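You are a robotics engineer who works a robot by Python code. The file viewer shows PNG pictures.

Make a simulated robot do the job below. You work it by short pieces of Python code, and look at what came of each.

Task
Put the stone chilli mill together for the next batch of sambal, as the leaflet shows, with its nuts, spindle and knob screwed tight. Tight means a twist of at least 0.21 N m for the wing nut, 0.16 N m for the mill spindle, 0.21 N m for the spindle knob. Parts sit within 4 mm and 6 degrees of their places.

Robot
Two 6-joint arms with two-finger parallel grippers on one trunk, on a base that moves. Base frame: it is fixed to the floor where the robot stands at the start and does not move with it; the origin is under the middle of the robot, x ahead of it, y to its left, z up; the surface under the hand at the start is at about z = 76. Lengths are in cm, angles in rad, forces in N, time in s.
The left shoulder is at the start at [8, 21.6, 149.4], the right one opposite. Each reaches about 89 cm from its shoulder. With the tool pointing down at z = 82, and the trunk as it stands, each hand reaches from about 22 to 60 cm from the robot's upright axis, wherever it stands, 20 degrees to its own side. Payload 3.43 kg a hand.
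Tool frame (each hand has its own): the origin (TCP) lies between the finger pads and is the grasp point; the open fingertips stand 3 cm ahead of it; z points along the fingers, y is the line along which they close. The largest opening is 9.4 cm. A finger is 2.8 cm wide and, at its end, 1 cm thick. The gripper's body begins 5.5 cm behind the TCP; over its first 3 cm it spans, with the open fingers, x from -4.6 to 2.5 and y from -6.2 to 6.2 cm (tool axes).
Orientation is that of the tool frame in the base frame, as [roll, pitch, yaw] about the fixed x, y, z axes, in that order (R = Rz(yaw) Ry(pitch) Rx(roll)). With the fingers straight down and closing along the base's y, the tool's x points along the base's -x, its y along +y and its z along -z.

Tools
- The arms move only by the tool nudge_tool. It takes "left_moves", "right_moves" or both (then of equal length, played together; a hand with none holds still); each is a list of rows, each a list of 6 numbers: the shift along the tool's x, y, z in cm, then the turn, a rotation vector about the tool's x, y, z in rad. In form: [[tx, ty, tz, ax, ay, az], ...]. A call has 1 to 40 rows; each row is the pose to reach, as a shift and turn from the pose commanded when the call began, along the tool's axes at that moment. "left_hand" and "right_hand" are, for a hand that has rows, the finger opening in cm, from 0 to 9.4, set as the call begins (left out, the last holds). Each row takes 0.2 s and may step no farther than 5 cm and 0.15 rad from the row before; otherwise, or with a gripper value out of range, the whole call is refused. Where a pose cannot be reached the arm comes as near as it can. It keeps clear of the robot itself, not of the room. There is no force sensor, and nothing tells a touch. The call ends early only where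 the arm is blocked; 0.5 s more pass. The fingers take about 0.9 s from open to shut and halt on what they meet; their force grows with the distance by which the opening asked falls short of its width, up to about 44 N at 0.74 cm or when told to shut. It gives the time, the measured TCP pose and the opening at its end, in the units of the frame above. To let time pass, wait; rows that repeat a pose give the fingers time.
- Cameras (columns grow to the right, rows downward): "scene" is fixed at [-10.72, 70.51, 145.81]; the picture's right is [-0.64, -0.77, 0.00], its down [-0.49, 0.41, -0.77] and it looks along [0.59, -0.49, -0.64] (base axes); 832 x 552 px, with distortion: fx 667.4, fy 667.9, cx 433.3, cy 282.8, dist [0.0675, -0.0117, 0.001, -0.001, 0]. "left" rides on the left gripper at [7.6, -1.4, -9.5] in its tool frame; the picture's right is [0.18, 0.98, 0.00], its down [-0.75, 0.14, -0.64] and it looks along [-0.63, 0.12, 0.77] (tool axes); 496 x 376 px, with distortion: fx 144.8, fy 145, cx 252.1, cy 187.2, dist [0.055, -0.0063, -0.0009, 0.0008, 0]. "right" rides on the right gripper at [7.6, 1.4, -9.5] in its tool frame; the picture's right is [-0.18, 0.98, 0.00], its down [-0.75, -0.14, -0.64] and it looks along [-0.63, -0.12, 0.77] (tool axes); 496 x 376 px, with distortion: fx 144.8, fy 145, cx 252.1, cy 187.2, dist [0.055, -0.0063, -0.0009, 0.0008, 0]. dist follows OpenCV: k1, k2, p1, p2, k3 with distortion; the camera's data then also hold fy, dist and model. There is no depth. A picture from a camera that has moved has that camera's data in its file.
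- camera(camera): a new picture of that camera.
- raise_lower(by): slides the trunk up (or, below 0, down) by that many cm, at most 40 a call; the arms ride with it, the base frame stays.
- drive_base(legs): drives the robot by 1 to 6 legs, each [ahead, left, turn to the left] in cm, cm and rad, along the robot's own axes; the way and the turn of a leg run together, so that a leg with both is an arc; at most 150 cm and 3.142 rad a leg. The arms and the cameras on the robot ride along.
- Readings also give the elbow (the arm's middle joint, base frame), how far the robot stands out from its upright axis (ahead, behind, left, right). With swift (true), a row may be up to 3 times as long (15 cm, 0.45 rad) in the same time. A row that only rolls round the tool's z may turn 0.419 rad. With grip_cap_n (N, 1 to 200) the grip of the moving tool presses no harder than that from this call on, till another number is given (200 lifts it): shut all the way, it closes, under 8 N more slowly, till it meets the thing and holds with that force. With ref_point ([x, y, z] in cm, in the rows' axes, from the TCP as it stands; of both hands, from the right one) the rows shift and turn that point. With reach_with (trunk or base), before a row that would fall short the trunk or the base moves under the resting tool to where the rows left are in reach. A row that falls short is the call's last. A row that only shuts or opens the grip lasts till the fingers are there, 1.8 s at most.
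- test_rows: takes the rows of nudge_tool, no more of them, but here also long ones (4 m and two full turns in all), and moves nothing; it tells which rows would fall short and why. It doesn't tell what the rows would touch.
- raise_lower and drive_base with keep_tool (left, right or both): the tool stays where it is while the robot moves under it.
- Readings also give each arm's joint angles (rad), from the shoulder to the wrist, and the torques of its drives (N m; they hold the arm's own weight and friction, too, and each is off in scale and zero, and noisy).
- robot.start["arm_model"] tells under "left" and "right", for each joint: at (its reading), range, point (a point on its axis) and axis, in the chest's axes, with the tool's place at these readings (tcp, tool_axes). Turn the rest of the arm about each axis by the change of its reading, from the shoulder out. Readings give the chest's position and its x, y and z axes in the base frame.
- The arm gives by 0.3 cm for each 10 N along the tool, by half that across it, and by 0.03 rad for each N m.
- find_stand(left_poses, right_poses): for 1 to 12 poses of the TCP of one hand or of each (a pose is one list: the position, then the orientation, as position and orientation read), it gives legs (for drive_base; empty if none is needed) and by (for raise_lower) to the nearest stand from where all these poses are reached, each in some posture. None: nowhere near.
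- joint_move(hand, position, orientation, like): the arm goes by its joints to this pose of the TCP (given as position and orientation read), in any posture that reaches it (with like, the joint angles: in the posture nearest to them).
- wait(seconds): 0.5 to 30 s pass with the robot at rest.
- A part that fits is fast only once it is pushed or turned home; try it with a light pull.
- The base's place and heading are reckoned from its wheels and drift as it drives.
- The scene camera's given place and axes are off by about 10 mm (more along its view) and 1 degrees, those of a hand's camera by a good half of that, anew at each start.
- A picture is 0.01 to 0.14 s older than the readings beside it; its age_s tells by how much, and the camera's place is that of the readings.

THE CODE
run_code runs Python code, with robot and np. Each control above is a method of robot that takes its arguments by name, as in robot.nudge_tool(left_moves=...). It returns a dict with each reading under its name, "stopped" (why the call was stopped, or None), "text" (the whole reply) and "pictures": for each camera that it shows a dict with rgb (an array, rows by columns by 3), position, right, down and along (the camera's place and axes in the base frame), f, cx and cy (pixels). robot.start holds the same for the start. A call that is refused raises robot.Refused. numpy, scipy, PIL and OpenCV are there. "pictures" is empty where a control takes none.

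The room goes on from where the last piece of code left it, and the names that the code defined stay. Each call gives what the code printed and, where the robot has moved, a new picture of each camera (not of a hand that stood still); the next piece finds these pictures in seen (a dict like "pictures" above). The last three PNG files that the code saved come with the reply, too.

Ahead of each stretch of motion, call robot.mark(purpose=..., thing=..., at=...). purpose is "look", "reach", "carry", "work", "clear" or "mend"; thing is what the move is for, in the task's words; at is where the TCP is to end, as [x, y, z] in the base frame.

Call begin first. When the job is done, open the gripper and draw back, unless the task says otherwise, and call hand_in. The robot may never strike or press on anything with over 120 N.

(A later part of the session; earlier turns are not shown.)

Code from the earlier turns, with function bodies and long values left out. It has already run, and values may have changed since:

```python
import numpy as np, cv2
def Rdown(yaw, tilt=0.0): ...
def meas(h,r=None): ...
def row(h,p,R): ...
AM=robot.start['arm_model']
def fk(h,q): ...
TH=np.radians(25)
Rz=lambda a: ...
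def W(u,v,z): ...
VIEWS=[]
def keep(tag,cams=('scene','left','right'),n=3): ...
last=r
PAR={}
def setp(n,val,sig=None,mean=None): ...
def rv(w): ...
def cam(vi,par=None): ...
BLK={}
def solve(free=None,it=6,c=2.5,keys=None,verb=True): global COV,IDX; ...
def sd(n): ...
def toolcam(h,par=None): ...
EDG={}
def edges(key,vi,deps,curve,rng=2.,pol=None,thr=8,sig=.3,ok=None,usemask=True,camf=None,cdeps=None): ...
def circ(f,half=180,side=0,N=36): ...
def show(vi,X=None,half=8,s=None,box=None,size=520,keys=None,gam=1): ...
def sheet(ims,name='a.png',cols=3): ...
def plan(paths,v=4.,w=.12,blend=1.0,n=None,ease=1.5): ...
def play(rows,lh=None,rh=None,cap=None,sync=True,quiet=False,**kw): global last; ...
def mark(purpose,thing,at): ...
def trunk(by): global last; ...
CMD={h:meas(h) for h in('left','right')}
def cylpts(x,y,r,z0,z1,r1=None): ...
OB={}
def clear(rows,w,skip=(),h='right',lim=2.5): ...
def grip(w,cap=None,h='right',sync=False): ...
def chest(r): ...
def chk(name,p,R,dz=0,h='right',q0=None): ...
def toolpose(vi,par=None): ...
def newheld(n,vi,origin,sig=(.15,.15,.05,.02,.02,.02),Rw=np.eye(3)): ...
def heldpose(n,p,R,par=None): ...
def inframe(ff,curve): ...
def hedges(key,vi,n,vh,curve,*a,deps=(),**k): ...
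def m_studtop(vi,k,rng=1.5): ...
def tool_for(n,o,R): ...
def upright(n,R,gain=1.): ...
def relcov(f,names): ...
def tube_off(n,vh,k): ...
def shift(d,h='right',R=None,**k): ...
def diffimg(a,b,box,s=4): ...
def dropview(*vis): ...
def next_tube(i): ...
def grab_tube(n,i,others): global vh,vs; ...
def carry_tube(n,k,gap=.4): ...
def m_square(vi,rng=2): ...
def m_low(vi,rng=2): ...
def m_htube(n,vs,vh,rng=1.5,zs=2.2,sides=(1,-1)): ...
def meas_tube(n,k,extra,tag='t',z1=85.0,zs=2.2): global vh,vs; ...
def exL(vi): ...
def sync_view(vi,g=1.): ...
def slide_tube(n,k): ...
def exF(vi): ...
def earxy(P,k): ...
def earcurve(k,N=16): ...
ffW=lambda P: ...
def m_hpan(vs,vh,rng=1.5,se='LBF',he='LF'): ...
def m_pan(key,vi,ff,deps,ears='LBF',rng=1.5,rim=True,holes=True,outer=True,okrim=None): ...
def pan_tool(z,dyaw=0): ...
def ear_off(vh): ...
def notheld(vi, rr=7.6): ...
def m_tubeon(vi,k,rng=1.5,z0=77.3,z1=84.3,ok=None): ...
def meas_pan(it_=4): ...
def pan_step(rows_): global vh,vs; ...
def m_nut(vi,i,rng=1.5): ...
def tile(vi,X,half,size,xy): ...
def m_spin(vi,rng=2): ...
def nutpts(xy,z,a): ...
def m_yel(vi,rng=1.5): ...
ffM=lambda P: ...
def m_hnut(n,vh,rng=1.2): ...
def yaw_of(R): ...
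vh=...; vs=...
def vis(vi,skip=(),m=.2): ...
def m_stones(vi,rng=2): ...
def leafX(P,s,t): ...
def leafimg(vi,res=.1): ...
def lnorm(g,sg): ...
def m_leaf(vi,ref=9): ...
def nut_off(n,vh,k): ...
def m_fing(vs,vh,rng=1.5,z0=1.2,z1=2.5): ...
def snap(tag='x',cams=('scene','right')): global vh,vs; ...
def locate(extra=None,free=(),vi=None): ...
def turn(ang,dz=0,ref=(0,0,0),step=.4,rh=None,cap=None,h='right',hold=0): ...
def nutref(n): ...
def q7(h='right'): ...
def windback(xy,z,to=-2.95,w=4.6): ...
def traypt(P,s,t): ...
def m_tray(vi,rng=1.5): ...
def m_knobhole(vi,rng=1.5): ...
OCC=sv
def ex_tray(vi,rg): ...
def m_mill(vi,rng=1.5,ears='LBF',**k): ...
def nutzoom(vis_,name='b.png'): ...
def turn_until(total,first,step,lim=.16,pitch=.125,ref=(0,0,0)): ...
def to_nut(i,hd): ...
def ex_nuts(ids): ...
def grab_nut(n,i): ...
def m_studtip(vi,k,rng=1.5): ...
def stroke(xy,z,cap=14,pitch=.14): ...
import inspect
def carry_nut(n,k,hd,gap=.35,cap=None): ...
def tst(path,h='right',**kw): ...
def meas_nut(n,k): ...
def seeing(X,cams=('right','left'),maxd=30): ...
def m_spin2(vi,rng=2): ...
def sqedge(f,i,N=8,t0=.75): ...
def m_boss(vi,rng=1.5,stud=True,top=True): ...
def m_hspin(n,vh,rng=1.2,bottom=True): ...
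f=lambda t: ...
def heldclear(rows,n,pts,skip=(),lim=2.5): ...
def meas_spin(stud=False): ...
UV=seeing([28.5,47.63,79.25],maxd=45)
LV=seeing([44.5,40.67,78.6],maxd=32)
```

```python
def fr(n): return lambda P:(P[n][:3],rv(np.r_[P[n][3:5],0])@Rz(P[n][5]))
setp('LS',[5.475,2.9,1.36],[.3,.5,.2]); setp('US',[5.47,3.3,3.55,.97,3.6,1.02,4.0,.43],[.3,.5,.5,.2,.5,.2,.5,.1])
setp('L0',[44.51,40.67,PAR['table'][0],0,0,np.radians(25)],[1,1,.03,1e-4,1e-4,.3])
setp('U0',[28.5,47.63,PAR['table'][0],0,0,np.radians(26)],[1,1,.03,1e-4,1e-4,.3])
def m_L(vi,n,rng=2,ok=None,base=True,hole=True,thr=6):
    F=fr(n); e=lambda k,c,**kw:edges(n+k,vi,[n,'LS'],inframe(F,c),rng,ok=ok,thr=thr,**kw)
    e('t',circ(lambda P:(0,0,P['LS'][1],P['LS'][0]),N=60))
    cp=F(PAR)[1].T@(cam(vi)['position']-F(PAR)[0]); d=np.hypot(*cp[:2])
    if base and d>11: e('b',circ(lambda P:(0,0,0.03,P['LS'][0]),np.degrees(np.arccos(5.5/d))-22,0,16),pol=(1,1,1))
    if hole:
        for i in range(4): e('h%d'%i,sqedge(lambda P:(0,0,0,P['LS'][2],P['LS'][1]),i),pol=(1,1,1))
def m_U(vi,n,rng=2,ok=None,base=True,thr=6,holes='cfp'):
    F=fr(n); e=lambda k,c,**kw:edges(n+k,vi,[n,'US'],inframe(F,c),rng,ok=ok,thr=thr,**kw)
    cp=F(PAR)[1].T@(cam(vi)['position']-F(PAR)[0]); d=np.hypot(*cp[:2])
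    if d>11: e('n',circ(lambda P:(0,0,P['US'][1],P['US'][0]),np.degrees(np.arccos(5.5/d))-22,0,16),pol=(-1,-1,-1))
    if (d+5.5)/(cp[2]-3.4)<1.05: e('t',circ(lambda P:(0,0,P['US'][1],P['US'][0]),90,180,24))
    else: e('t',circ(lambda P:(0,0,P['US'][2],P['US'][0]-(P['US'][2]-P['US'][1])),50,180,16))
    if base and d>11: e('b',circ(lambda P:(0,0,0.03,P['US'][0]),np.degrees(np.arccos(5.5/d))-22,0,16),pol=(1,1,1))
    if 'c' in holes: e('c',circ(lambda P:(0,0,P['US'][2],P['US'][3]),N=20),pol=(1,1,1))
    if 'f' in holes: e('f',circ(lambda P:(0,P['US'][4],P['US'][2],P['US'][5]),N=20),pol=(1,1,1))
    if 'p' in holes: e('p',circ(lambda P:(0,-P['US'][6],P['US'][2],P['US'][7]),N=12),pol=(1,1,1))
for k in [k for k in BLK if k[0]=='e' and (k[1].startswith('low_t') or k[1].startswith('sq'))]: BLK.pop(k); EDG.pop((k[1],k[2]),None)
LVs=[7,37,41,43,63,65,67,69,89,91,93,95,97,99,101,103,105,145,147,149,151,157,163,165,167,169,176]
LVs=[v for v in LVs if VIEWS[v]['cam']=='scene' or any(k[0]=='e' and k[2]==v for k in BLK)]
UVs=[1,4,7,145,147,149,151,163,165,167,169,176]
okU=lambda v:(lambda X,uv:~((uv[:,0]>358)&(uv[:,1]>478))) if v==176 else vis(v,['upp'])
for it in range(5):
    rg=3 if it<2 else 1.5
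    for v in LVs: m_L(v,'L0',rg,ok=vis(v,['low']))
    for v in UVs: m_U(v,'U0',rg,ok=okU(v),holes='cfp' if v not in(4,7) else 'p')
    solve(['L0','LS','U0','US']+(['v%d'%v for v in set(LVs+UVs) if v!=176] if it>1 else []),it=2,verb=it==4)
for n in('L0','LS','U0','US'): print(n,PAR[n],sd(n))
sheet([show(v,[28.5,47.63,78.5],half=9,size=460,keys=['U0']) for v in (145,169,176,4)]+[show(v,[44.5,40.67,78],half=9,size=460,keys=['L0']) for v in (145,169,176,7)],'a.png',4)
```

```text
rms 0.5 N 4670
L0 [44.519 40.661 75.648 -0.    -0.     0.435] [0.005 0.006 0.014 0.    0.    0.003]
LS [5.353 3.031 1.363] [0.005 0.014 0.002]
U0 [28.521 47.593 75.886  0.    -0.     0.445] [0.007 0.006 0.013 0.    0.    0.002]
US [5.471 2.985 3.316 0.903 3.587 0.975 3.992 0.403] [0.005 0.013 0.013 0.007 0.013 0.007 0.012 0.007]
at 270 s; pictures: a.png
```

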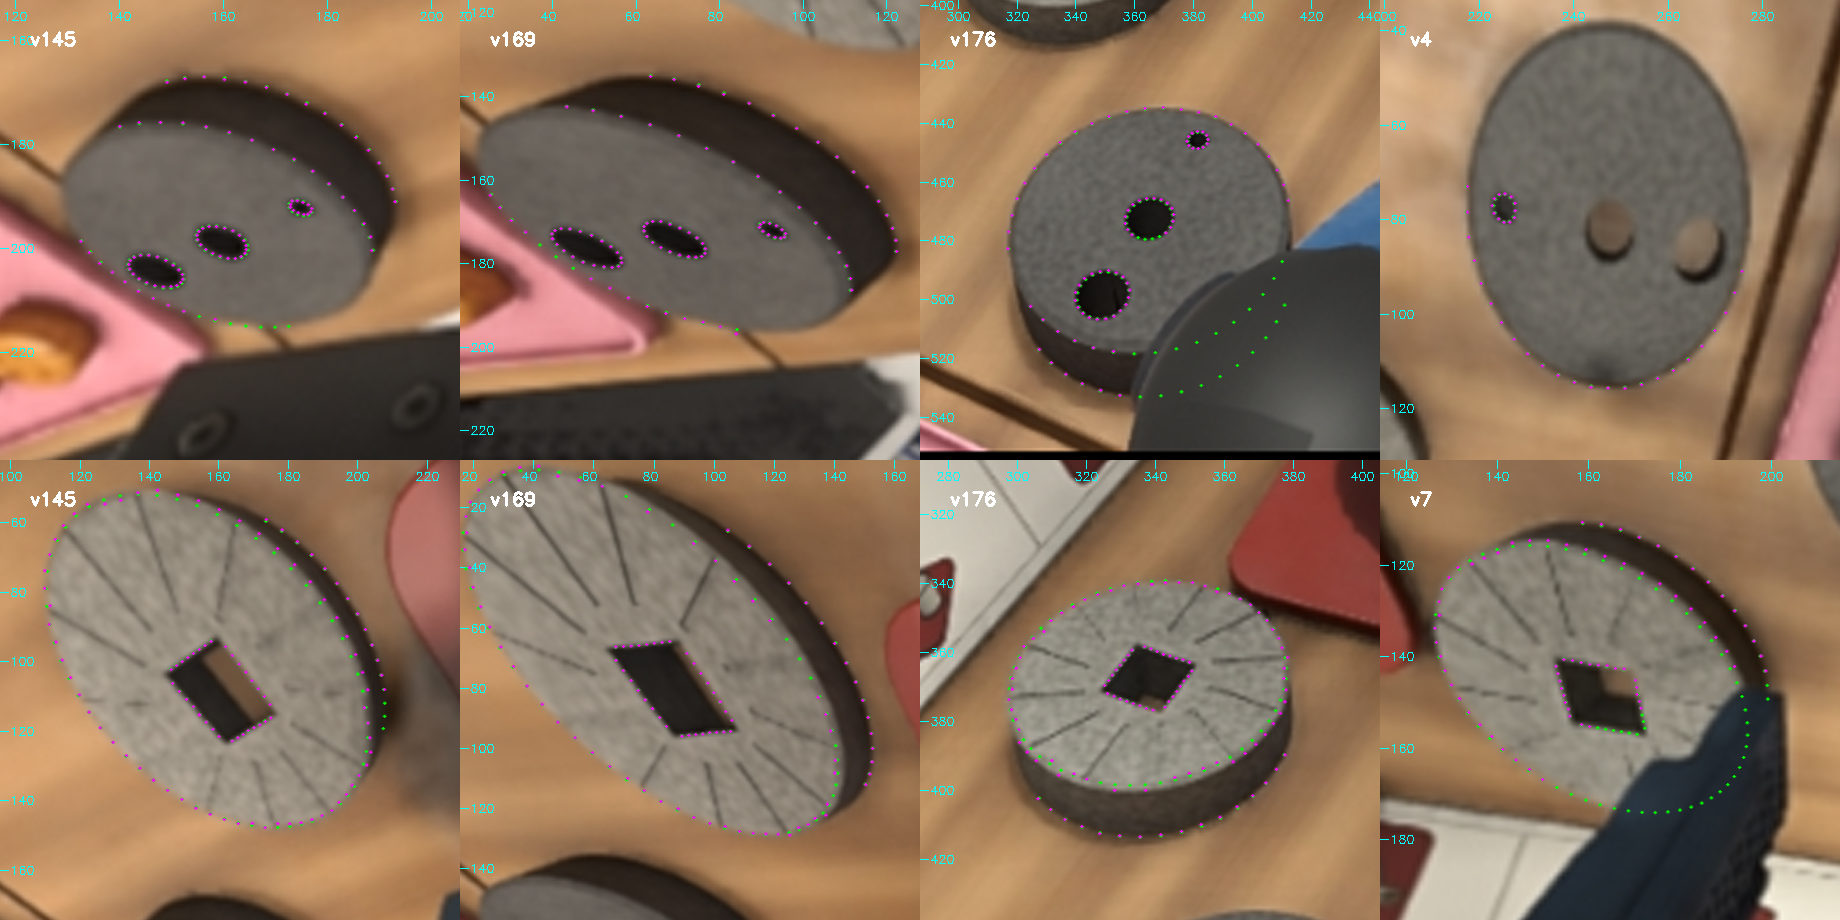

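```python
setp('LS',[5.475,2.82,1.363,3.03,.2],[.3,.5,.2,.3,.1]); setp('US',[5.47,3.25,3.55,.91,3.59,.98,4.0,.41,.25],[.3,.5,.5,.2,.5,.2,.5,.1,.1])
setp('U0',[28.52,47.59,75.645,0,0,.445],[1,1,.01,1e-4,1e-4,.3]); setp('L0',[44.52,40.66,75.645,0,0,.435],[1,1,.01,1e-4,1e-4,.3])
def m_L(vi,n,rng=2,ok=None,base=True,hole=True,thr=6,rim=True):
    F=fr(n); e=lambda k,c,**kw:edges(n+k,vi,[n,'LS'],inframe(F,c),rng,ok=ok,thr=thr,**kw)
    cp=F(PAR)[1].T@(cam(vi)['position']-F(PAR)[0]); d=np.hypot(*cp[:2])
    if rim:
        if d>8: e('n',circ(lambda P:(0,0,P['LS'][1],P['LS'][0]),np.degrees(np.arccos(5.5/d))-12,0,20),pol=(-1,-1,-1))
        e('t',circ(lambda P:(0,0,P['LS'][1],P['LS'][0]),100 if d>8 else 180,180,36))
    if base and d>11: e('b',circ(lambda P:(0,0,P['LS'][4],P['LS'][0]),np.degrees(np.arccos(5.5/d))-22,0,16),pol=(1,1,1))
    if hole:
        for i in range(4): e('h%d'%i,sqedge(lambda P:(0,0,0,P['LS'][2],P['LS'][3]),i),pol=(1,1,1))
def m_U(vi,n,rng=2,ok=None,base=True,thr=6,holes='cfp',rim=True):
    F=fr(n); e=lambda k,c,**kw:edges(n+k,vi,[n,'US'],inframe(F,c),rng,ok=ok,thr=thr,**kw)
    cp=F(PAR)[1].T@(cam(vi)['position']-F(PAR)[0]); d=np.hypot(*cp[:2])
    if rim:
        if d>11: e('n',circ(lambda P:(0,0,P['US'][1],P['US'][0]),np.degrees(np.arccos(5.5/d))-22,0,16),pol=(-1,-1,-1))
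        if (d+5.5)/(cp[2]-3.4)<1.05: e('t',circ(lambda P:(0,0,P['US'][1],P['US'][0]),90,180,24))
        else: e('t',circ(lambda P:(0,0,P['US'][2],P['US'][0]-(P['US'][2]-P['US'][1])),50,180,16))
    if base and d>11: e('b',circ(lambda P:(0,0,P['US'][8],P['US'][0]),np.degrees(np.arccos(5.5/d))-22,0,16),pol=(1,1,1))
    if 'c' in holes: e('c',circ(lambda P:(0,0,P['US'][2],P['US'][3]),N=20),pol=(1,1,1))
    if 'f' in holes: e('f',circ(lambda P:(0,P['US'][4],P['US'][2],P['US'][5]),N=20),pol=(1,1,1))
    if 'p' in holes: e('p',circ(lambda P:(0,-P['US'][6],P['US'][2],P['US'][7]),N=12),pol=(1,1,1))
for it in range(4):
    rg=2.5 if it<2 else 1.5
    for v in LVs: m_L(v,'L0',rg,ok=vis(v,['low']))
    for v in UVs: m_U(v,'U0',rg,ok=okU(v),holes='cfp' if v not in(4,7) else 'p')
    solve(['L0','LS','U0','US']+(['v%d'%v for v in set(LVs+UVs) if v!=176] if it>0 else []),it=2,verb=it==3)
for n in('L0','LS','U0','US'): print(n,PAR[n],sd(n))
def m_stones(vi,rng=2):
    if 'low' in OCC: m_L(vi,'L0',rng,ok=vis(vi,['low']))
    if 'upp' in OCC: m_U(vi,'U0',rng,ok=vis(vi,['upp']))
def ex_tray(vi,rg):
    if 'yel' in OCC: m_yel(vi,rg)
    if 'knob' in OB: m_knobhole(vi,rg)
    m_tray(vi,rg)
def pair(c,ax,rad,tilt=.06):
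    """c: [x,y,tip z]; ax: direction from the right hand to the left; rad: radius of the tip centres"""
    o={}
    for h,hd in(('right',ax),('left',ax+np.pi)):
        R=Rdown(hd,tilt); tip=np.array(c,float)-rad*np.array([np.cos(hd),np.sin(hd),0]); o[h]=(tip-3.09*R[:,2],R)
    return o
print(AM['left']['range'],last['left_joint angles'],last['trunk travel left (down, up)'])
for dz in(0,3):
  for nm,c in(('low',[44.52,40.66,77.5]),('upp',[28.52,47.6,77.7]),('over',[46.1,20.4,94.6]),('mill',[46.1,20.4,85.5])):
    for ax in (115,):
        o=pair(c,np.radians(ax),6.3)
        for h in o: chk(nm+' '+h,*o[h],dz,h,q0=None if h=='right' else [0,0,0,1.5,0,-1.5,0])
```

```text
rms 0.47 N 4674
L0 [44.513 40.669 75.646  0.     0.     0.435] [0.005 0.005 0.01  0.    0.    0.003]
LS [5.479 2.824 1.363 3.036 0.302] [0.003 0.013 0.002 0.012 0.016]
U0 [28.523 47.59  75.646  0.    -0.     0.445] [0.007 0.006 0.01  0.    0.    0.002]
US [5.479 3.238 3.566 0.903 3.592 0.976 3.986 0.403 0.326] [0.005 0.014 0.014 0.007 0.013 0.007 0.012 0.007 0.017]
[[-1.8675, 1.8675], [-1.15192, 2.16421], [0.0, 0.0], [0.03491, 2.56563], [-2.86234, 2.86234], [-2.00713, 2.00713], [-3.00197, 3.00197]] [1.295, -0.157, 0.0, 2.046, 0.0, -1.887, -0.094] [-75.6, 8.4]
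low right 0 [-0.64  0.41  0.    0.97  0.05 -1.35 -0.94] err 0.00 margin 0.66 j6 elbow [ 33.  -8. 111.]
low left 0 [ 0.03  0.1   0.    1.41  0.06 -1.51 -1.61] err 0.00 margin 0.50 j6 elbow [ 26.  25. 107.]
upp right 0 [-1.    0.47  0.    0.88  0.03 -1.3  -0.58] err 0.00 margin 0.71 j6 elbow [ 30.  -2. 112.]
upp left 0 [ 0.49 -0.13  0.    1.67  0.05 -1.57 -2.06] err 0.00 margin 0.44 j6 elbow [ 18.  24. 106.]
over right 0 [-0.31 -0.01  0.    2.08  0.06 -2.05 -1.24] err 0.00 margin -0.05 j6 elbow [ 22. -18. 106.]
over left 0 [-0.51  0.07  0.    1.98  0.06 -2.03 -1.03] err 0.00 margin -0.02 j6 elbow [ 24.  21. 107.]
mill right 0 [-0.31 -0.07  0.    1.85  0.06 -1.76 -1.25] err 0.00 margin 0.24 j6 elbow [ 20. -18. 106.]
mill left 0 [-0.51  0.02  0.    1.76  0.05 -1.75 -1.05] err 0.00 margin 0.26 j6 elbow [ 23.  22. 106.]
low right 3 [-0.64  0.46  0.    0.8   0.05 -1.22 -0.95] err 0.00 margin 0.76 j4 elbow [ 34.  -7. 115.]
low left 3 [ 0.03  0.12  0.    1.29  0.06 -1.41 -1.61] err 0.00 margin 0.60 j6 elbow [ 27.  25. 110.]
upp right 3 [-1.    0.54  0.    0.67  0.04 -1.15 -0.59] err 0.00 margin 0.63 j4 elbow [ 31.  -0. 116.]
upp left 3 [ 0.49 -0.11  0.    1.56  0.05 -1.47 -2.06] err 0.00 margin 0.54 j6 elbow [ 19.  24. 109.]
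over right 3 [-0.31 -0.04  0.    2.01  0.06 -1.96 -1.24] err 0.00 margin 0.05 j6 elbow [ 21. -18. 109.]
over left 3 [-0.51  0.05  0.    1.92  0.06 -1.93 -1.04] err 0.00 margin 0.07 j6 elbow [ 24.  22. 109.]
mill right 3 [-0.31 -0.07  0.    1.76  0.06 -1.67 -1.26] err 0.00 margin 0.34 j6 elbow [ 20. -18. 109.]
mill left 3 [-0.51  0.01  0.    1.67  0.05 -1.65 -1.05] err 0.00 margin 0.36 j6 elbow [ 23.  22. 109.]
at 270 s; pictures: none, as the robot has not moved
```

```python
bx,by=PAR['boss'][:2]
OB['spindle']=np.vstack([cylpts(bx,by,.88,85.7,90.3),cylpts(bx,by,.4,90.3,92.0)]); OCC['spinM']=(bx,by,.9,85.7,91.5)
OB['low']=cylpts(*PAR['L0'][:2],5.48,75.7,78.68); OB['upp']=cylpts(*PAR['U0'][:2],5.48,75.7,79.2)
sync_view(vh,.7)
mark('clear','mill spindle',CMD['right'][0]+[0,0,4.5]); grip(4.6); trunk(4.5)
WG=4.6
RAD=np.sqrt(5.479**2-(WG/2)**2)+1.336; print(RAD)
cL=np.r_[PAR['L0'][:2],78.68-1.3]; axL=np.radians(119.6)-(PAR['boss'][2]-PAR['L0'][5]); print(np.degrees(axL))
o=pair(cL,axL,RAD+.65,.04)
def seq(h,dzs): return [(o[h][0]+[0,0,dz],o[h][1]) for dz in dzs]
paths={'left':seq('left',(10,3,0)),'right':seq('right',(12,3,0))}; vv=[4.5,3.5,1.5]
rows=plan(paths,v=vv,w=.14); print(len(rows['left']))
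print(robot.test_rows(**{h+'_moves':[row(h,*x) for x in rows[h]] for h in rows})['text'])
for h in rows: clear(rows[h],WG,h=h,lim=2.5)
```

```text
sync [-0.18  0.28  0.01] [-0.003 -0.005  0.012]
right t=270.7 at [46.01 20.53 90.7 ] W [50.38 -0.84 90.7 ] err [ 0.06 -0.07  0.13] [-0.001  0.001 -0.008] w 4.65 q [-0.518, 0.024, 0.0, 1.817, -0.005, -1.845, -0.949] tq [-0.81, 6.7, 0.24, 8.25, 0.0, -0.25, 0.04] chest [8.61, 7.31, 142.38]
trunk None [8.71, 7.26, 146.71] [-80.1, 3.9]
left [-0.056 -0.    -0.109]
right [ 0.033 -0.016  0.019]
6.308870499017646
114.97280460411106
26
left hand would fall short: row 4, 5, 6, 7, 8, 9, 10, 11, 12, 13, 14, 15, 16, 17, 18, 19, 20, 21, 22, 23, 24, 25, 26 (row 4: the arm would meet the robot's body; short by 0.5 cm and 0.035 rad; another posture of the arm reaches the last pose; with reach_with the robot looks for a place from which the rows are in reach)
clearance {('low', 'tip'): (0.55, 25), ('low', 'finger'): (1.27, 25)}
clearance {('spindle', 'tip'): (1.2, 3), ('spindle', 'finger'): (2.26, 3), ('studL', 'body'): (1.33, 25), ('nut3', 'body'): (0.92, 25), ('low', 'tip'): (0.55, 25), ('tube2', 'body'): (1.31, 25), ('pan', 'body'): (0.78, 25), ('low', 'finger'): (1.27, 25)}
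at 272 s; pictures: scene, right, left
```

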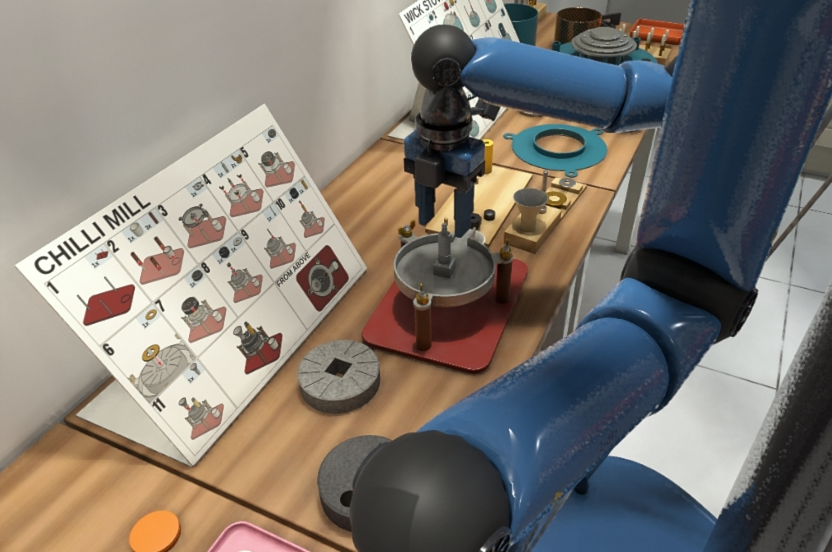

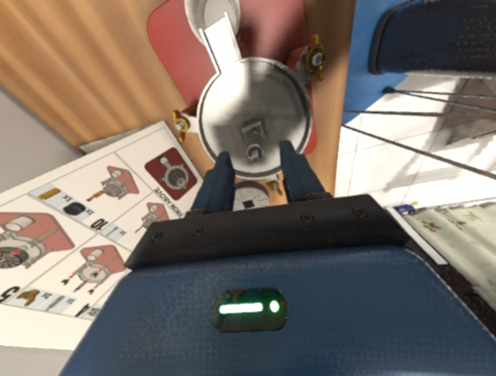

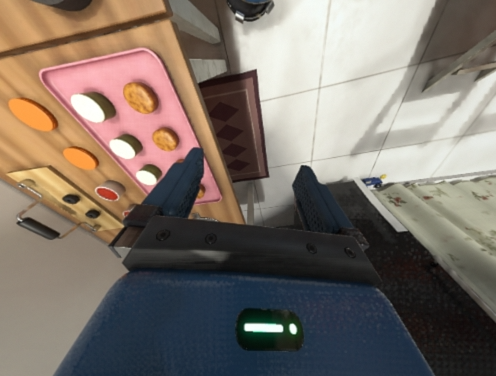

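```python
o=pair(cL,axL,RAD+.6,.04)
def tst2(paths,**kw):
    rows=plan(paths,**kw); t=robot.test_rows(**{h+'_moves':[row(h,*x) for x in rows[h][:40]] for h in rows})['text']; print(len(rows[list(rows)[0]]),t); return rows
pl,Rl=CMD['left']; pr,Rr_=CMD['right']
paths={'left':[(W(46,47,95),Rdown(np.radians(20),0))]+seq('left',(10,3,0)),'right':[(np.r_[(.6*pr+.4*o['right'][0])[:2],95.3],Rdown(np.radians(105),.02))]+seq('right',(12,3,0))}; vv=[4.5,4.5,3.5,1.5]
rows=tst2(paths,v=vv,w=.145)
for h in rows: clear(rows[h],WG if h=='right' else 9,h=h,lim=2.5)
# the carry, checked from here
for nm,c,ax in(('over',[bx,by,94.6],119.6),('mill',[bx,by,85.45],119.6),('upp',[28.52,47.6,77.7],115)):
    q=pair(c,np.radians(ax),RAD-.5,.04)
    pp={h:paths[h]+[(paths[h][-1][0]+[0,0,17],paths[h][-1][1]),q[h]] for h in q}
    rr=plan(pp,n=38,blend=0.3); print(nm,robot.test_rows(**{h+'_moves':[row(h,*x) for x in rr[h]] for h in rr})['text'])
```

```text
26 every row is in reach
clearance {('low', 'tip'): (1.64, 24), ('upp', 'tip'): (2.16, 25), ('low', 'finger'): (1.99, 25), ('upp', 'finger'): (1.48, 25)}
clearance {('spindle', 'tip'): (1.3, 3), ('studL', 'body'): (1.33, 25), ('nut3', 'body'): (0.93, 25), ('low', 'tip'): (0.5, 24), ('tube2', 'body'): (1.31, 25), ('pan', 'body'): (0.79, 25), ('low', 'finger'): (1.25, 25)}
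over every row is in reach
mill every row is in reach
upp right hand would fall short: row 38 (row 38: the arm would meet the robot's body; short by 0.4 cm and 0.0 rad; no clear posture reaches the last pose from here; it does with the base 0.0 cm ahead and 10.0 to the left; with reach_with the robot looks for a place from which the rows are in reach)
at 272 s; pictures: scene
```

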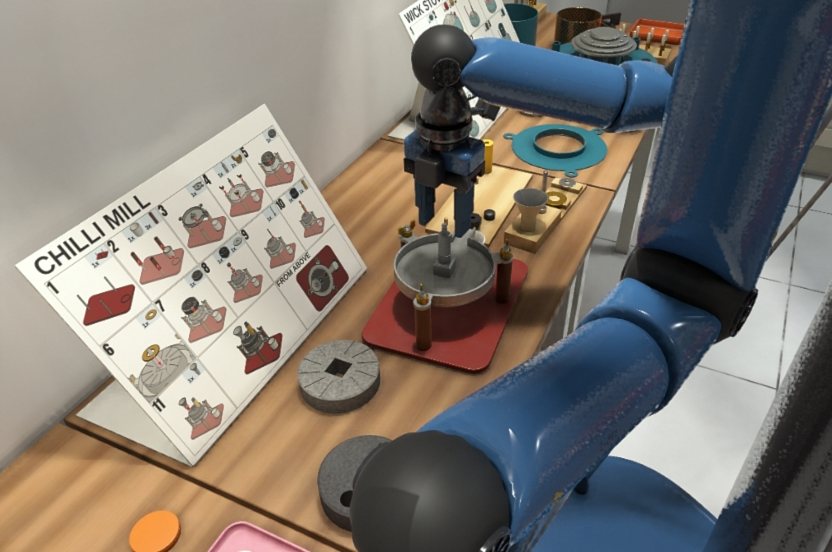

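```python
mark('reach','lower stone',o['right'][0])
r=play(rows,lh=WG,rh=WG,cap=200,sync=False)
def snap3():
    global vs,vh,vl
    v=keep('x'); vs,vh,vl=v['scene']['id'],v['right']['id'],v['left']['id']
snap3()
sheet([show(vl,box=(0,0,496,376),size=900),show(vh,box=(0,0,496,376),size=900)],'a.png',2)
```

```text
left t=277.6 at [41.73 46.95 80.44] W [57.66 24.92 80.44] err [ 0.19 -0.09 -0.03] [-0.     0.003  0.002] w 4.55 q [0.033, 0.134, 0.0, 1.222, 0.042, -1.361, -1.611] tq [0.53, 11.02, 0.0, 6.43, 0.02, 0.08, 0.02] chest [8.69, 7.23, 146.71]
right t=277.6 at [47.65 34.17 80.74] W [57.63 10.83 80.74] err [ 0.17 -0.12  0.27] [-0.001  0.    -0.007] w 4.65 q [-0.639, 0.476, 0.0, 0.721, 0.035, -1.173, -0.939] tq [-0.85, 12.51, 0.16, 6.81, 0.05, -0.14, -0.02] chest [8.69, 7.23, 146.71]
views x {'scene': 178, 'left': 179, 'right': 180}
at 278 s; pictures: scene, right, left, a.png
```

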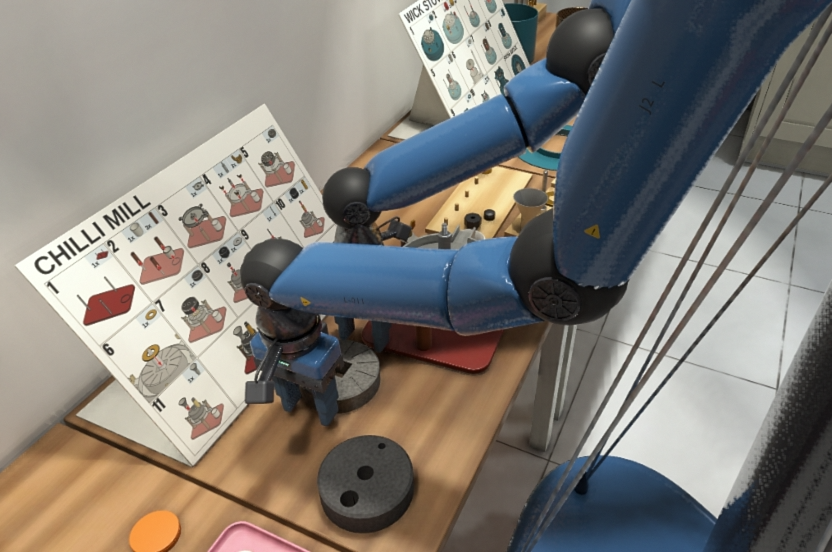

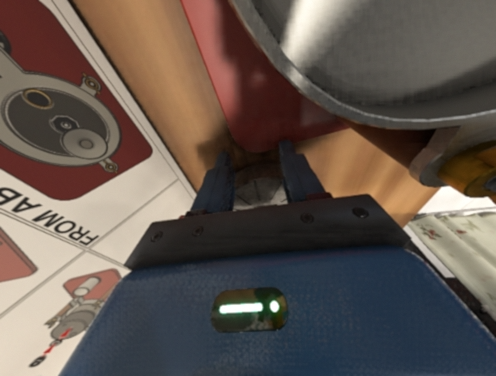

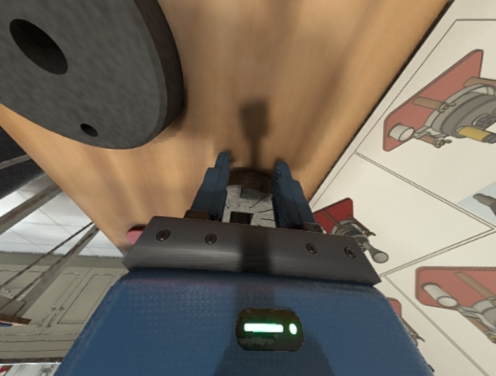

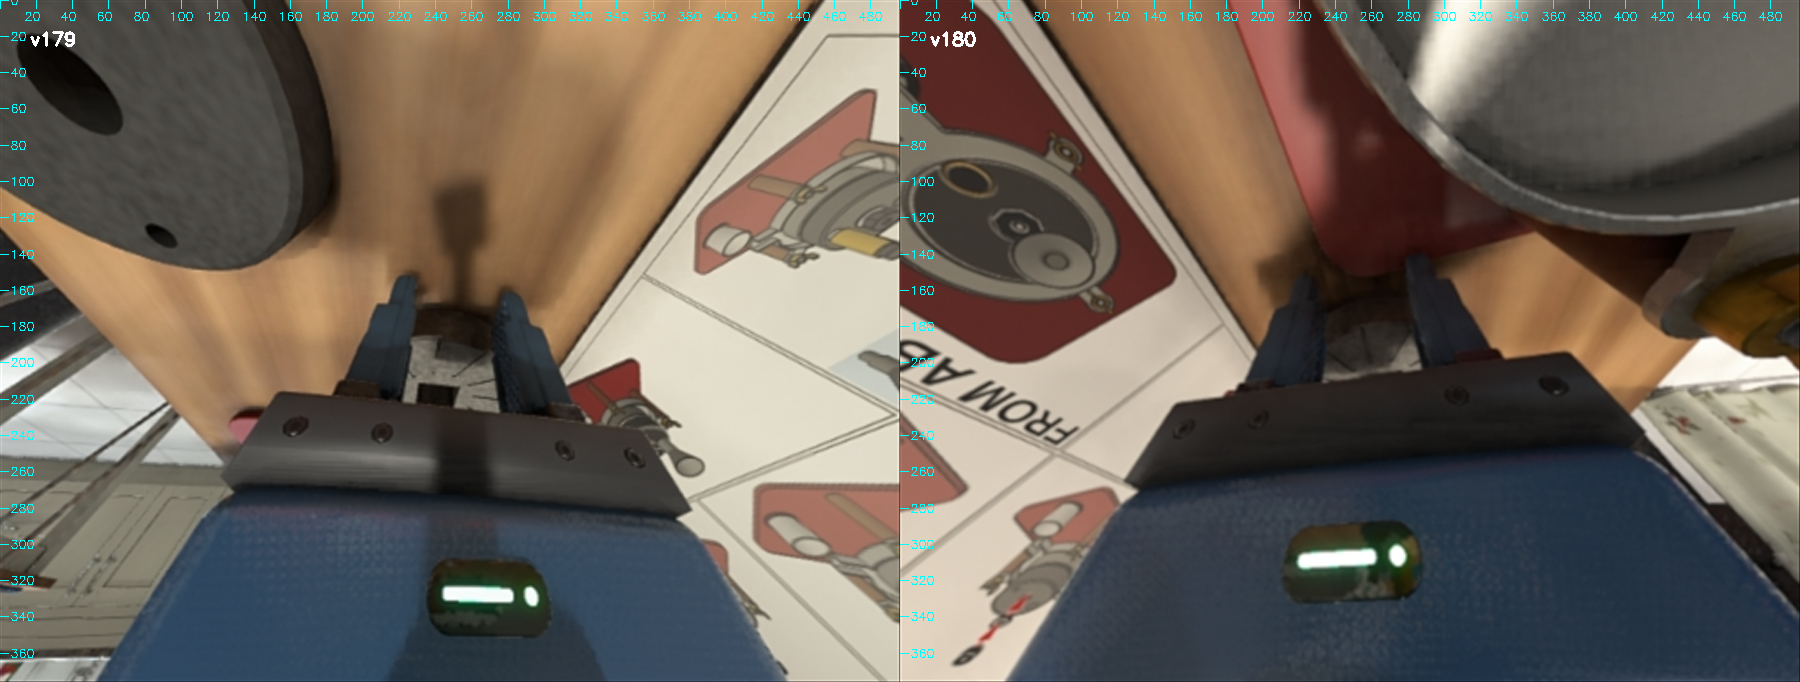

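```python
print([k for k in BLK if k[0]!='e' and ('c_left' in BLK[k][0])][:40]); print(sorted({(k[1][:6],k[2]) for k in BLK if k[0]=='e' and 'c_left' in BLK[k][0]}))
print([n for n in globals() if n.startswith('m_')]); print(sd('c_left') if 'c_left' in IDX else '')
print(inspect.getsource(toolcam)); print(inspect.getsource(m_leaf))
for v in(vl,vh): locate(vi=v); print(v,PAR['v%d'%v],sd('v%d'%v))
def rel(h,v,n='L0'):
    p,R=toolpose(v); tip=p+3.09*R[:,2]; o_,A=fr(n)(PAR); d=(o_-tip); hd=yaw_of(R); f=np.array([np.cos(hd),np.sin(hd),0]); l=np.array([-f[1],f[0],0])
    print(h,'stone ahead %.3f left %.3f tip above base %.3f heading %.2f'%(d@f,d@l,-d[2],np.degrees(hd)),'z axis',(R[:,2]@f).round(3),(R[:,2]@l).round(3),'tool-cmd',(p-CMD[h][0]).round(2),'reading-cmd',(meas(h)[0]-CMD[h][0]).round(2)); return d@f,d@l,-d[2]
rel('left',vl); rel('right',vh)
sheet([show(vl,box=(0,0,496,376),size=900),show(vh,box=(0,0,496,376),size=900),show(vl,box=(195,135,315,235),size=800,gam=.6),show(vh,box=(195,125,315,225),size=800,gam=.6)],'a.png',2)
```

```text
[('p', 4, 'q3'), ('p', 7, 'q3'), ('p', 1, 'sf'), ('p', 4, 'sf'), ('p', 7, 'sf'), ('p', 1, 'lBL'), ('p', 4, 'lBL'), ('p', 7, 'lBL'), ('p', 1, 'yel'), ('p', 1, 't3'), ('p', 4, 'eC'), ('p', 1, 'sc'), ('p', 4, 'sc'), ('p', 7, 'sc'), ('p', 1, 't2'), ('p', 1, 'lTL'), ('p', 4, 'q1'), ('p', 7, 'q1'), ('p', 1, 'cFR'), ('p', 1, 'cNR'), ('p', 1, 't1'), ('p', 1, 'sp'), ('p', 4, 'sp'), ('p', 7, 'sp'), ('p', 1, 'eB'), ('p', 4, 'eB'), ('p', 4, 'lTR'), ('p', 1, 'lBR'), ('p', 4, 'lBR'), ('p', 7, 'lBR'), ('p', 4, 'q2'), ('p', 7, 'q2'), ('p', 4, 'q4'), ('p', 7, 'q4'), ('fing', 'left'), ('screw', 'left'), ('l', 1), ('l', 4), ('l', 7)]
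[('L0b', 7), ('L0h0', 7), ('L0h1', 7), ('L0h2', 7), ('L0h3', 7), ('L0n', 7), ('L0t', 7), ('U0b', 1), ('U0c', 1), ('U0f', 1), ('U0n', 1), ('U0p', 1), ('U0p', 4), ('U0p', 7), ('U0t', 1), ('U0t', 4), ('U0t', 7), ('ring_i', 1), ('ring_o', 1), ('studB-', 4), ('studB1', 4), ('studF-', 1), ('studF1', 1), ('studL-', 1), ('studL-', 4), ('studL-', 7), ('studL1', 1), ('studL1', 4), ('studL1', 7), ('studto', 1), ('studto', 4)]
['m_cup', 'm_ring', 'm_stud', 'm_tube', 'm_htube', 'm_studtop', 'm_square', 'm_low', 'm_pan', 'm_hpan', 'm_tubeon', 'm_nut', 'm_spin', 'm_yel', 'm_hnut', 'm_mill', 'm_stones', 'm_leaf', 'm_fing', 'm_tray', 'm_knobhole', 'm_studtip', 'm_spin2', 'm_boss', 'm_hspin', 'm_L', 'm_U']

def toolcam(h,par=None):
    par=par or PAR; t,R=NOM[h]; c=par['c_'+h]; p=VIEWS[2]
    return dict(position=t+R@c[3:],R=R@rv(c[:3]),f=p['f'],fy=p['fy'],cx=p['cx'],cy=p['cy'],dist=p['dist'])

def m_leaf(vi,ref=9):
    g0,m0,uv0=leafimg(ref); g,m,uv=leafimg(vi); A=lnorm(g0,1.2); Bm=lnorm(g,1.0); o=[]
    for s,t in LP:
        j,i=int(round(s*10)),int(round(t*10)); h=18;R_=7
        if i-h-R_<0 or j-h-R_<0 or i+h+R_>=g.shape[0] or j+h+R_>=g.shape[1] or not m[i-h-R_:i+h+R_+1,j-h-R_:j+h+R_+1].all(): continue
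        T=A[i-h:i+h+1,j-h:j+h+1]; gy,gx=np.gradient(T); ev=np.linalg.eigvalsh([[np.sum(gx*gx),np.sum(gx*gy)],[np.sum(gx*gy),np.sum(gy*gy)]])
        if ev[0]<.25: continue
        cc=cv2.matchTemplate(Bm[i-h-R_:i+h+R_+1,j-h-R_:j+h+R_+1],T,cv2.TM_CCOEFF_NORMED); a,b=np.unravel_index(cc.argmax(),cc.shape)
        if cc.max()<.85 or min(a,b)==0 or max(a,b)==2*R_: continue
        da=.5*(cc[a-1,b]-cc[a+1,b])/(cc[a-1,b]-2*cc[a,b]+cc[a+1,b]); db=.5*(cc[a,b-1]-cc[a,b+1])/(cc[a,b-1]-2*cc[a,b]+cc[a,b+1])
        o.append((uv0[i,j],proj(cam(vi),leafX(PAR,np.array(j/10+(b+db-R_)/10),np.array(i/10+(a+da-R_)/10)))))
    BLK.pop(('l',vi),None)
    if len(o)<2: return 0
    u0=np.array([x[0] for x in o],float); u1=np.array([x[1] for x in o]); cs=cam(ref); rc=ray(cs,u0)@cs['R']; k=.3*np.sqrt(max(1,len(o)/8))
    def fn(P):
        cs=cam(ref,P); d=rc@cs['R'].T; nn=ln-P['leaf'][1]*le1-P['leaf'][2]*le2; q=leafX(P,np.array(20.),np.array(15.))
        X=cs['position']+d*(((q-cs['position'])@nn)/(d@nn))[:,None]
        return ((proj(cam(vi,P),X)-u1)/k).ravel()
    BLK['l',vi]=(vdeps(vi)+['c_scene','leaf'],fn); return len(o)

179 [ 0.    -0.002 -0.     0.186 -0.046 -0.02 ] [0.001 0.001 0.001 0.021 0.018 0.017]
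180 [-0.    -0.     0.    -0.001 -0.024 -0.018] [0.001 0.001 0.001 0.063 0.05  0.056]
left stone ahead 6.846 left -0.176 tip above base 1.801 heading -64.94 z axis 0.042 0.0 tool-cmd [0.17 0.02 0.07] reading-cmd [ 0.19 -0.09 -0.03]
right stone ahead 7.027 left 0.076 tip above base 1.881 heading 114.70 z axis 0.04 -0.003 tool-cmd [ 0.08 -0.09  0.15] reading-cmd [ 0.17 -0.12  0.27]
at 278 s; pictures: a.png
```

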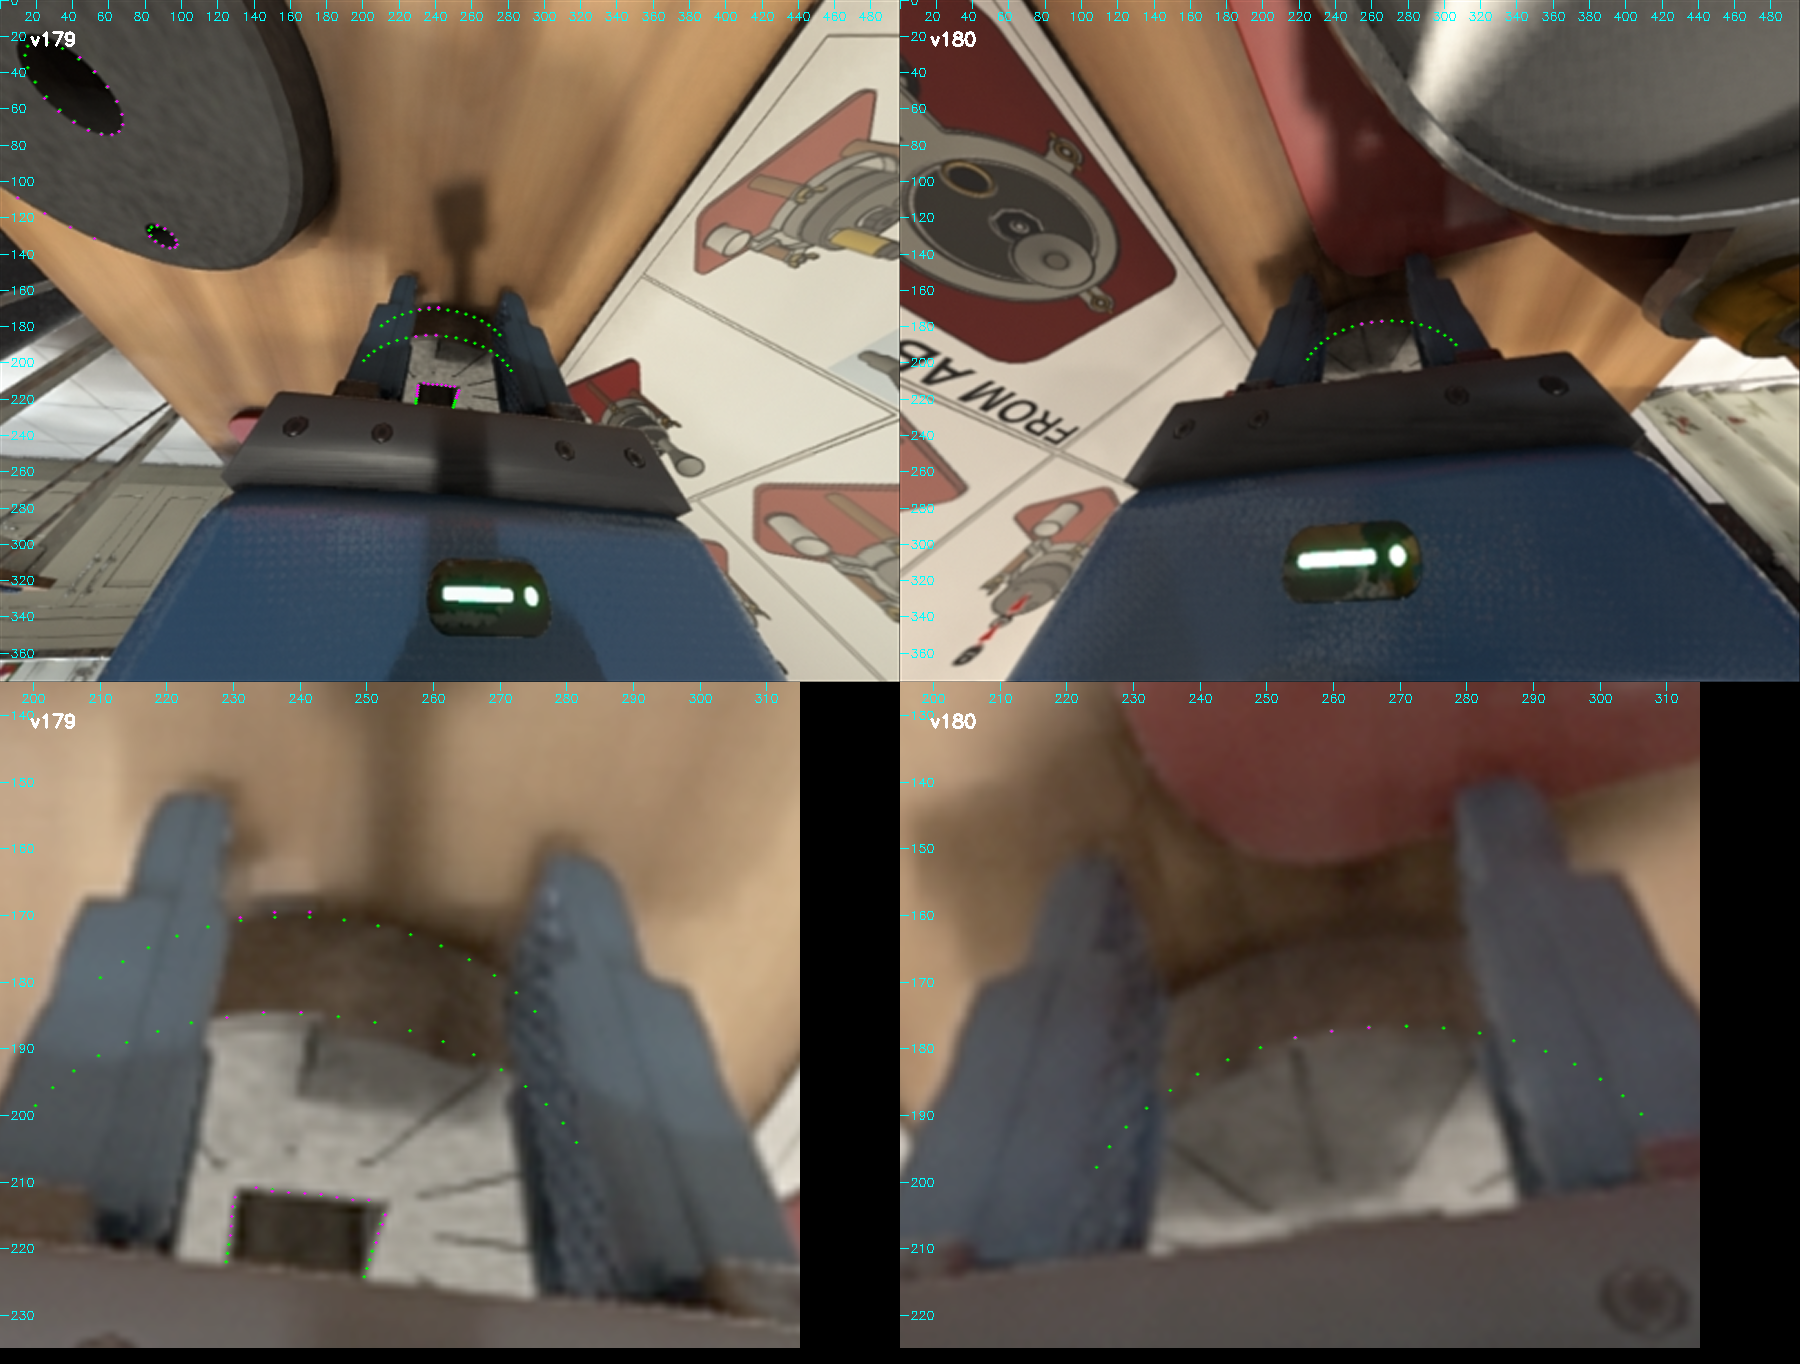

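```python
def fl(h):
    hd=yaw_of(CMD[h][1]); f=np.array([np.cos(hd),np.sin(hd),0]); return f,np.array([-f[1],f[0],0])
def both(d,n=3,**k):
    pp={}
    for h in('left','right'):
        f,l=fl(h); a=d[h]; pp[h]=[(CMD[h][0]+a[0]*f+a[1]*l+[0,0,a[2]],CMD[h][1])]
    return play(plan(pp,n=n),sync=False,**k)
def force(h,r=None,t0=None):
    r=r or last; q=np.array(r[h+'_joint angles']); cp,cR=chest(r); p,R,_=fk(h,q); tip=p+3*R[:,2]; J=[]
    for i in range(7):
        dq=q.copy(); dq[i]+=1e-5; a,b,_=fk(h,dq); J.append(cR@(a+3*b[:,2]-tip)/1e-5/100)
    J=np.array(J); t=np.array(r[h+'_joint torques'])-(t0 if t0 is not None else T0[h]); w=1/np.array([.25,.6,9,.4,.08,.1,.06])
    F=np.linalg.lstsq(J*w[:,None],t*w,rcond=None)[0]; f,l=fl(h); return np.array([F@f,F@l,F[2]]).round(1)
T0={h:np.array(last[h+'_joint torques']) for h in CMD}
sync_view(vl,.6); sync_view(vh,.6)
r=both({'left':(.53+.35,-.15,-.04),'right':(.72+.35,.06,-.1)},n=4)
print('force by hand (ahead,left,up)',{h:force(h) for h in CMD})
```

```text
sync [0.17 0.02 0.07] [-0.001 -0.001  0.002]
sync [ 0.08 -0.09  0.15] [ 0.001 -0.003 -0.005]
left t=278.6 at [41.67 46.51 80.59] W [57.42 24.54 80.59] err [-0.21  0.32  0.12] [ 0.011  0.008 -0.003] w 4.57 q [0.014, 0.129, 0.0, 1.23, 0.028, -1.363, -1.592] tq [-5.63, 9.71, -0.04, 6.26, 3.53, -0.14, 0.2] chest [8.66, 7.23, 146.71]
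right t=278.6 at [47.12 34.82 80.59] W [57.42 11.64 80.59] err [ 0.09 -0.36  0.13] [-0.011 -0.001 -0.002] w 4.62 q [-0.654, 0.51, 0.0, 0.656, 0.026, -1.15, -0.923] tq [-7.28, 15.79, 0.13, 9.98, 2.71, 1.91, 0.13] chest [8.66, 7.23, 146.71]
force by hand (ahead,left,up) {'left': array([15.5, -0.7, -0.5]), 'right': array([15.5,  0.7, -4. ])}
at 279 s; pictures: scene, right, left
```

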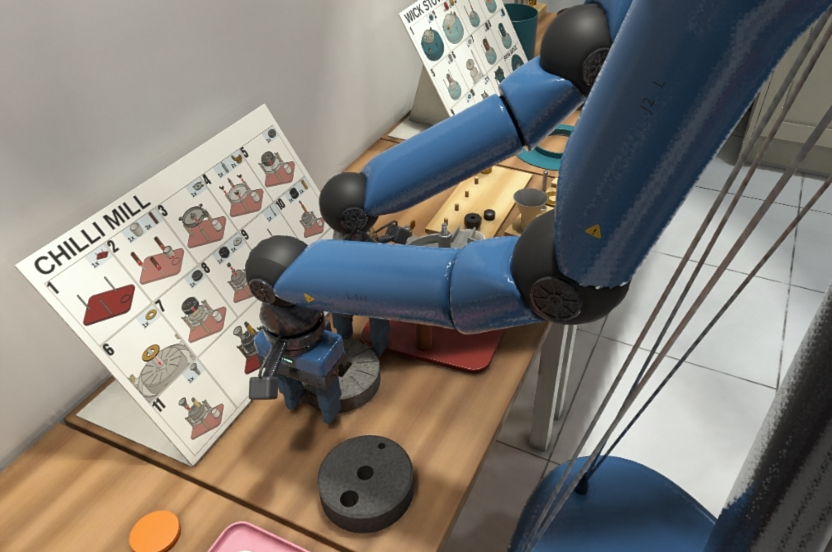

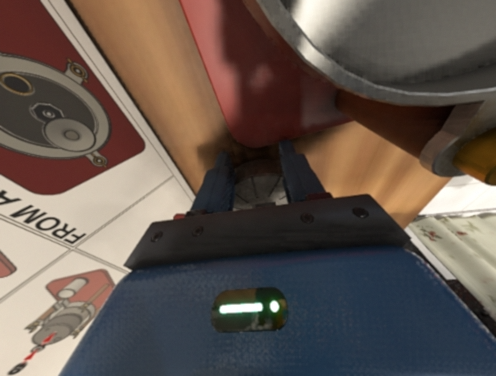

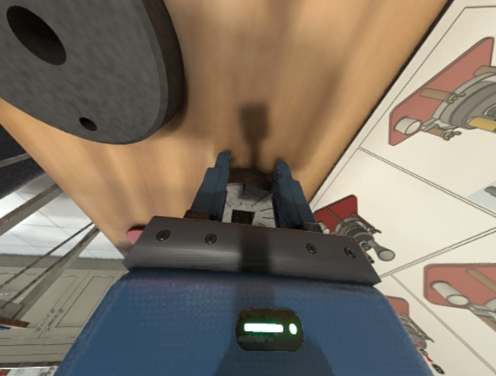

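```python
snap3(); va=(vl,vh)
for v in(vl,vh): locate(vi=v)
rel('left',vl); rel('right',vh)
mark('carry','lower stone',pair([bx,by,85.45],np.radians(119.6),RAD,.04)['right'][0])
pp={}
for h in CMD:
    f,l=fl(h); p,R=CMD[h]; pp[h]=[(p+.24*f,R),(p+.24*f+[0,0,2],R)]
r=play(plan(pp,v=[.15,.8],blend=.5),sync=False)
print('force by hand (ahead,left,up)',{h:force(h) for h in CMD})
snap3()
sheet([show(va[0],box=(195,135,315,235),size=600,gam=.6,keys=['zz']),show(vl,box=(195,135,315,235),size=600,gam=.6,keys=['zz']),show(vs,[44.5,40.7,79],half=10,size=500),show(va[1],box=(195,125,315,225),size=600,gam=.6,keys=['zz']),show(vh,box=(195,125,315,225),size=600,gam=.6,keys=['zz'])],'a.png',3)
```

```text
views x {'scene': 181, 'left': 182, 'right': 183}
left stone ahead 6.396 left -0.001 tip above base 1.758 heading -65.03 z axis 0.028 -0.0 tool-cmd [-0.11  0.35  0.03] reading-cmd [-0.21  0.32  0.12]
right stone ahead 6.462 left -0.174 tip above base 1.522 heading 114.87 z axis 0.028 -0.0 tool-cmd [ 0.08 -0.53 -0.2 ] reading-cmd [ 0.09 -0.36  0.13]
left t=280.3 at [41.75 46.4  82.43] W [57.45 24.41 82.43] err [-0.24  0.42 -0.04] [ 0.017  0.012 -0.002] w 4.57 q [0.007, 0.108, 0.0, 1.319, 0.019, -1.429, -1.581] tq [-5.92, 11.11, 0.01, 8.03, 3.99, -0.09, 0.2] chest [8.77, 7.41, 146.7]
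right t=280.3 at [47.13 34.78 82.19] W [57.41 11.6  82.19] err [ 0.2  -0.62 -0.27] [-0.023 -0.003 -0.006] w 4.68 q [-0.66, 0.468, 0.0, 0.789, 0.017, -1.25, -0.911] tq [-8.19, 17.6, 0.25, 13.65, 3.78, 2.81, 0.04] chest [8.77, 7.41, 146.7]
force by hand (ahead,left,up) {'left': array([16.9, -0.7,  4.2]), 'right': array([20.5,  0. , -0.4])}
views x {'scene': 184, 'left': 185, 'right': 186}
at 280 s; pictures: scene, right, left, a.png
```

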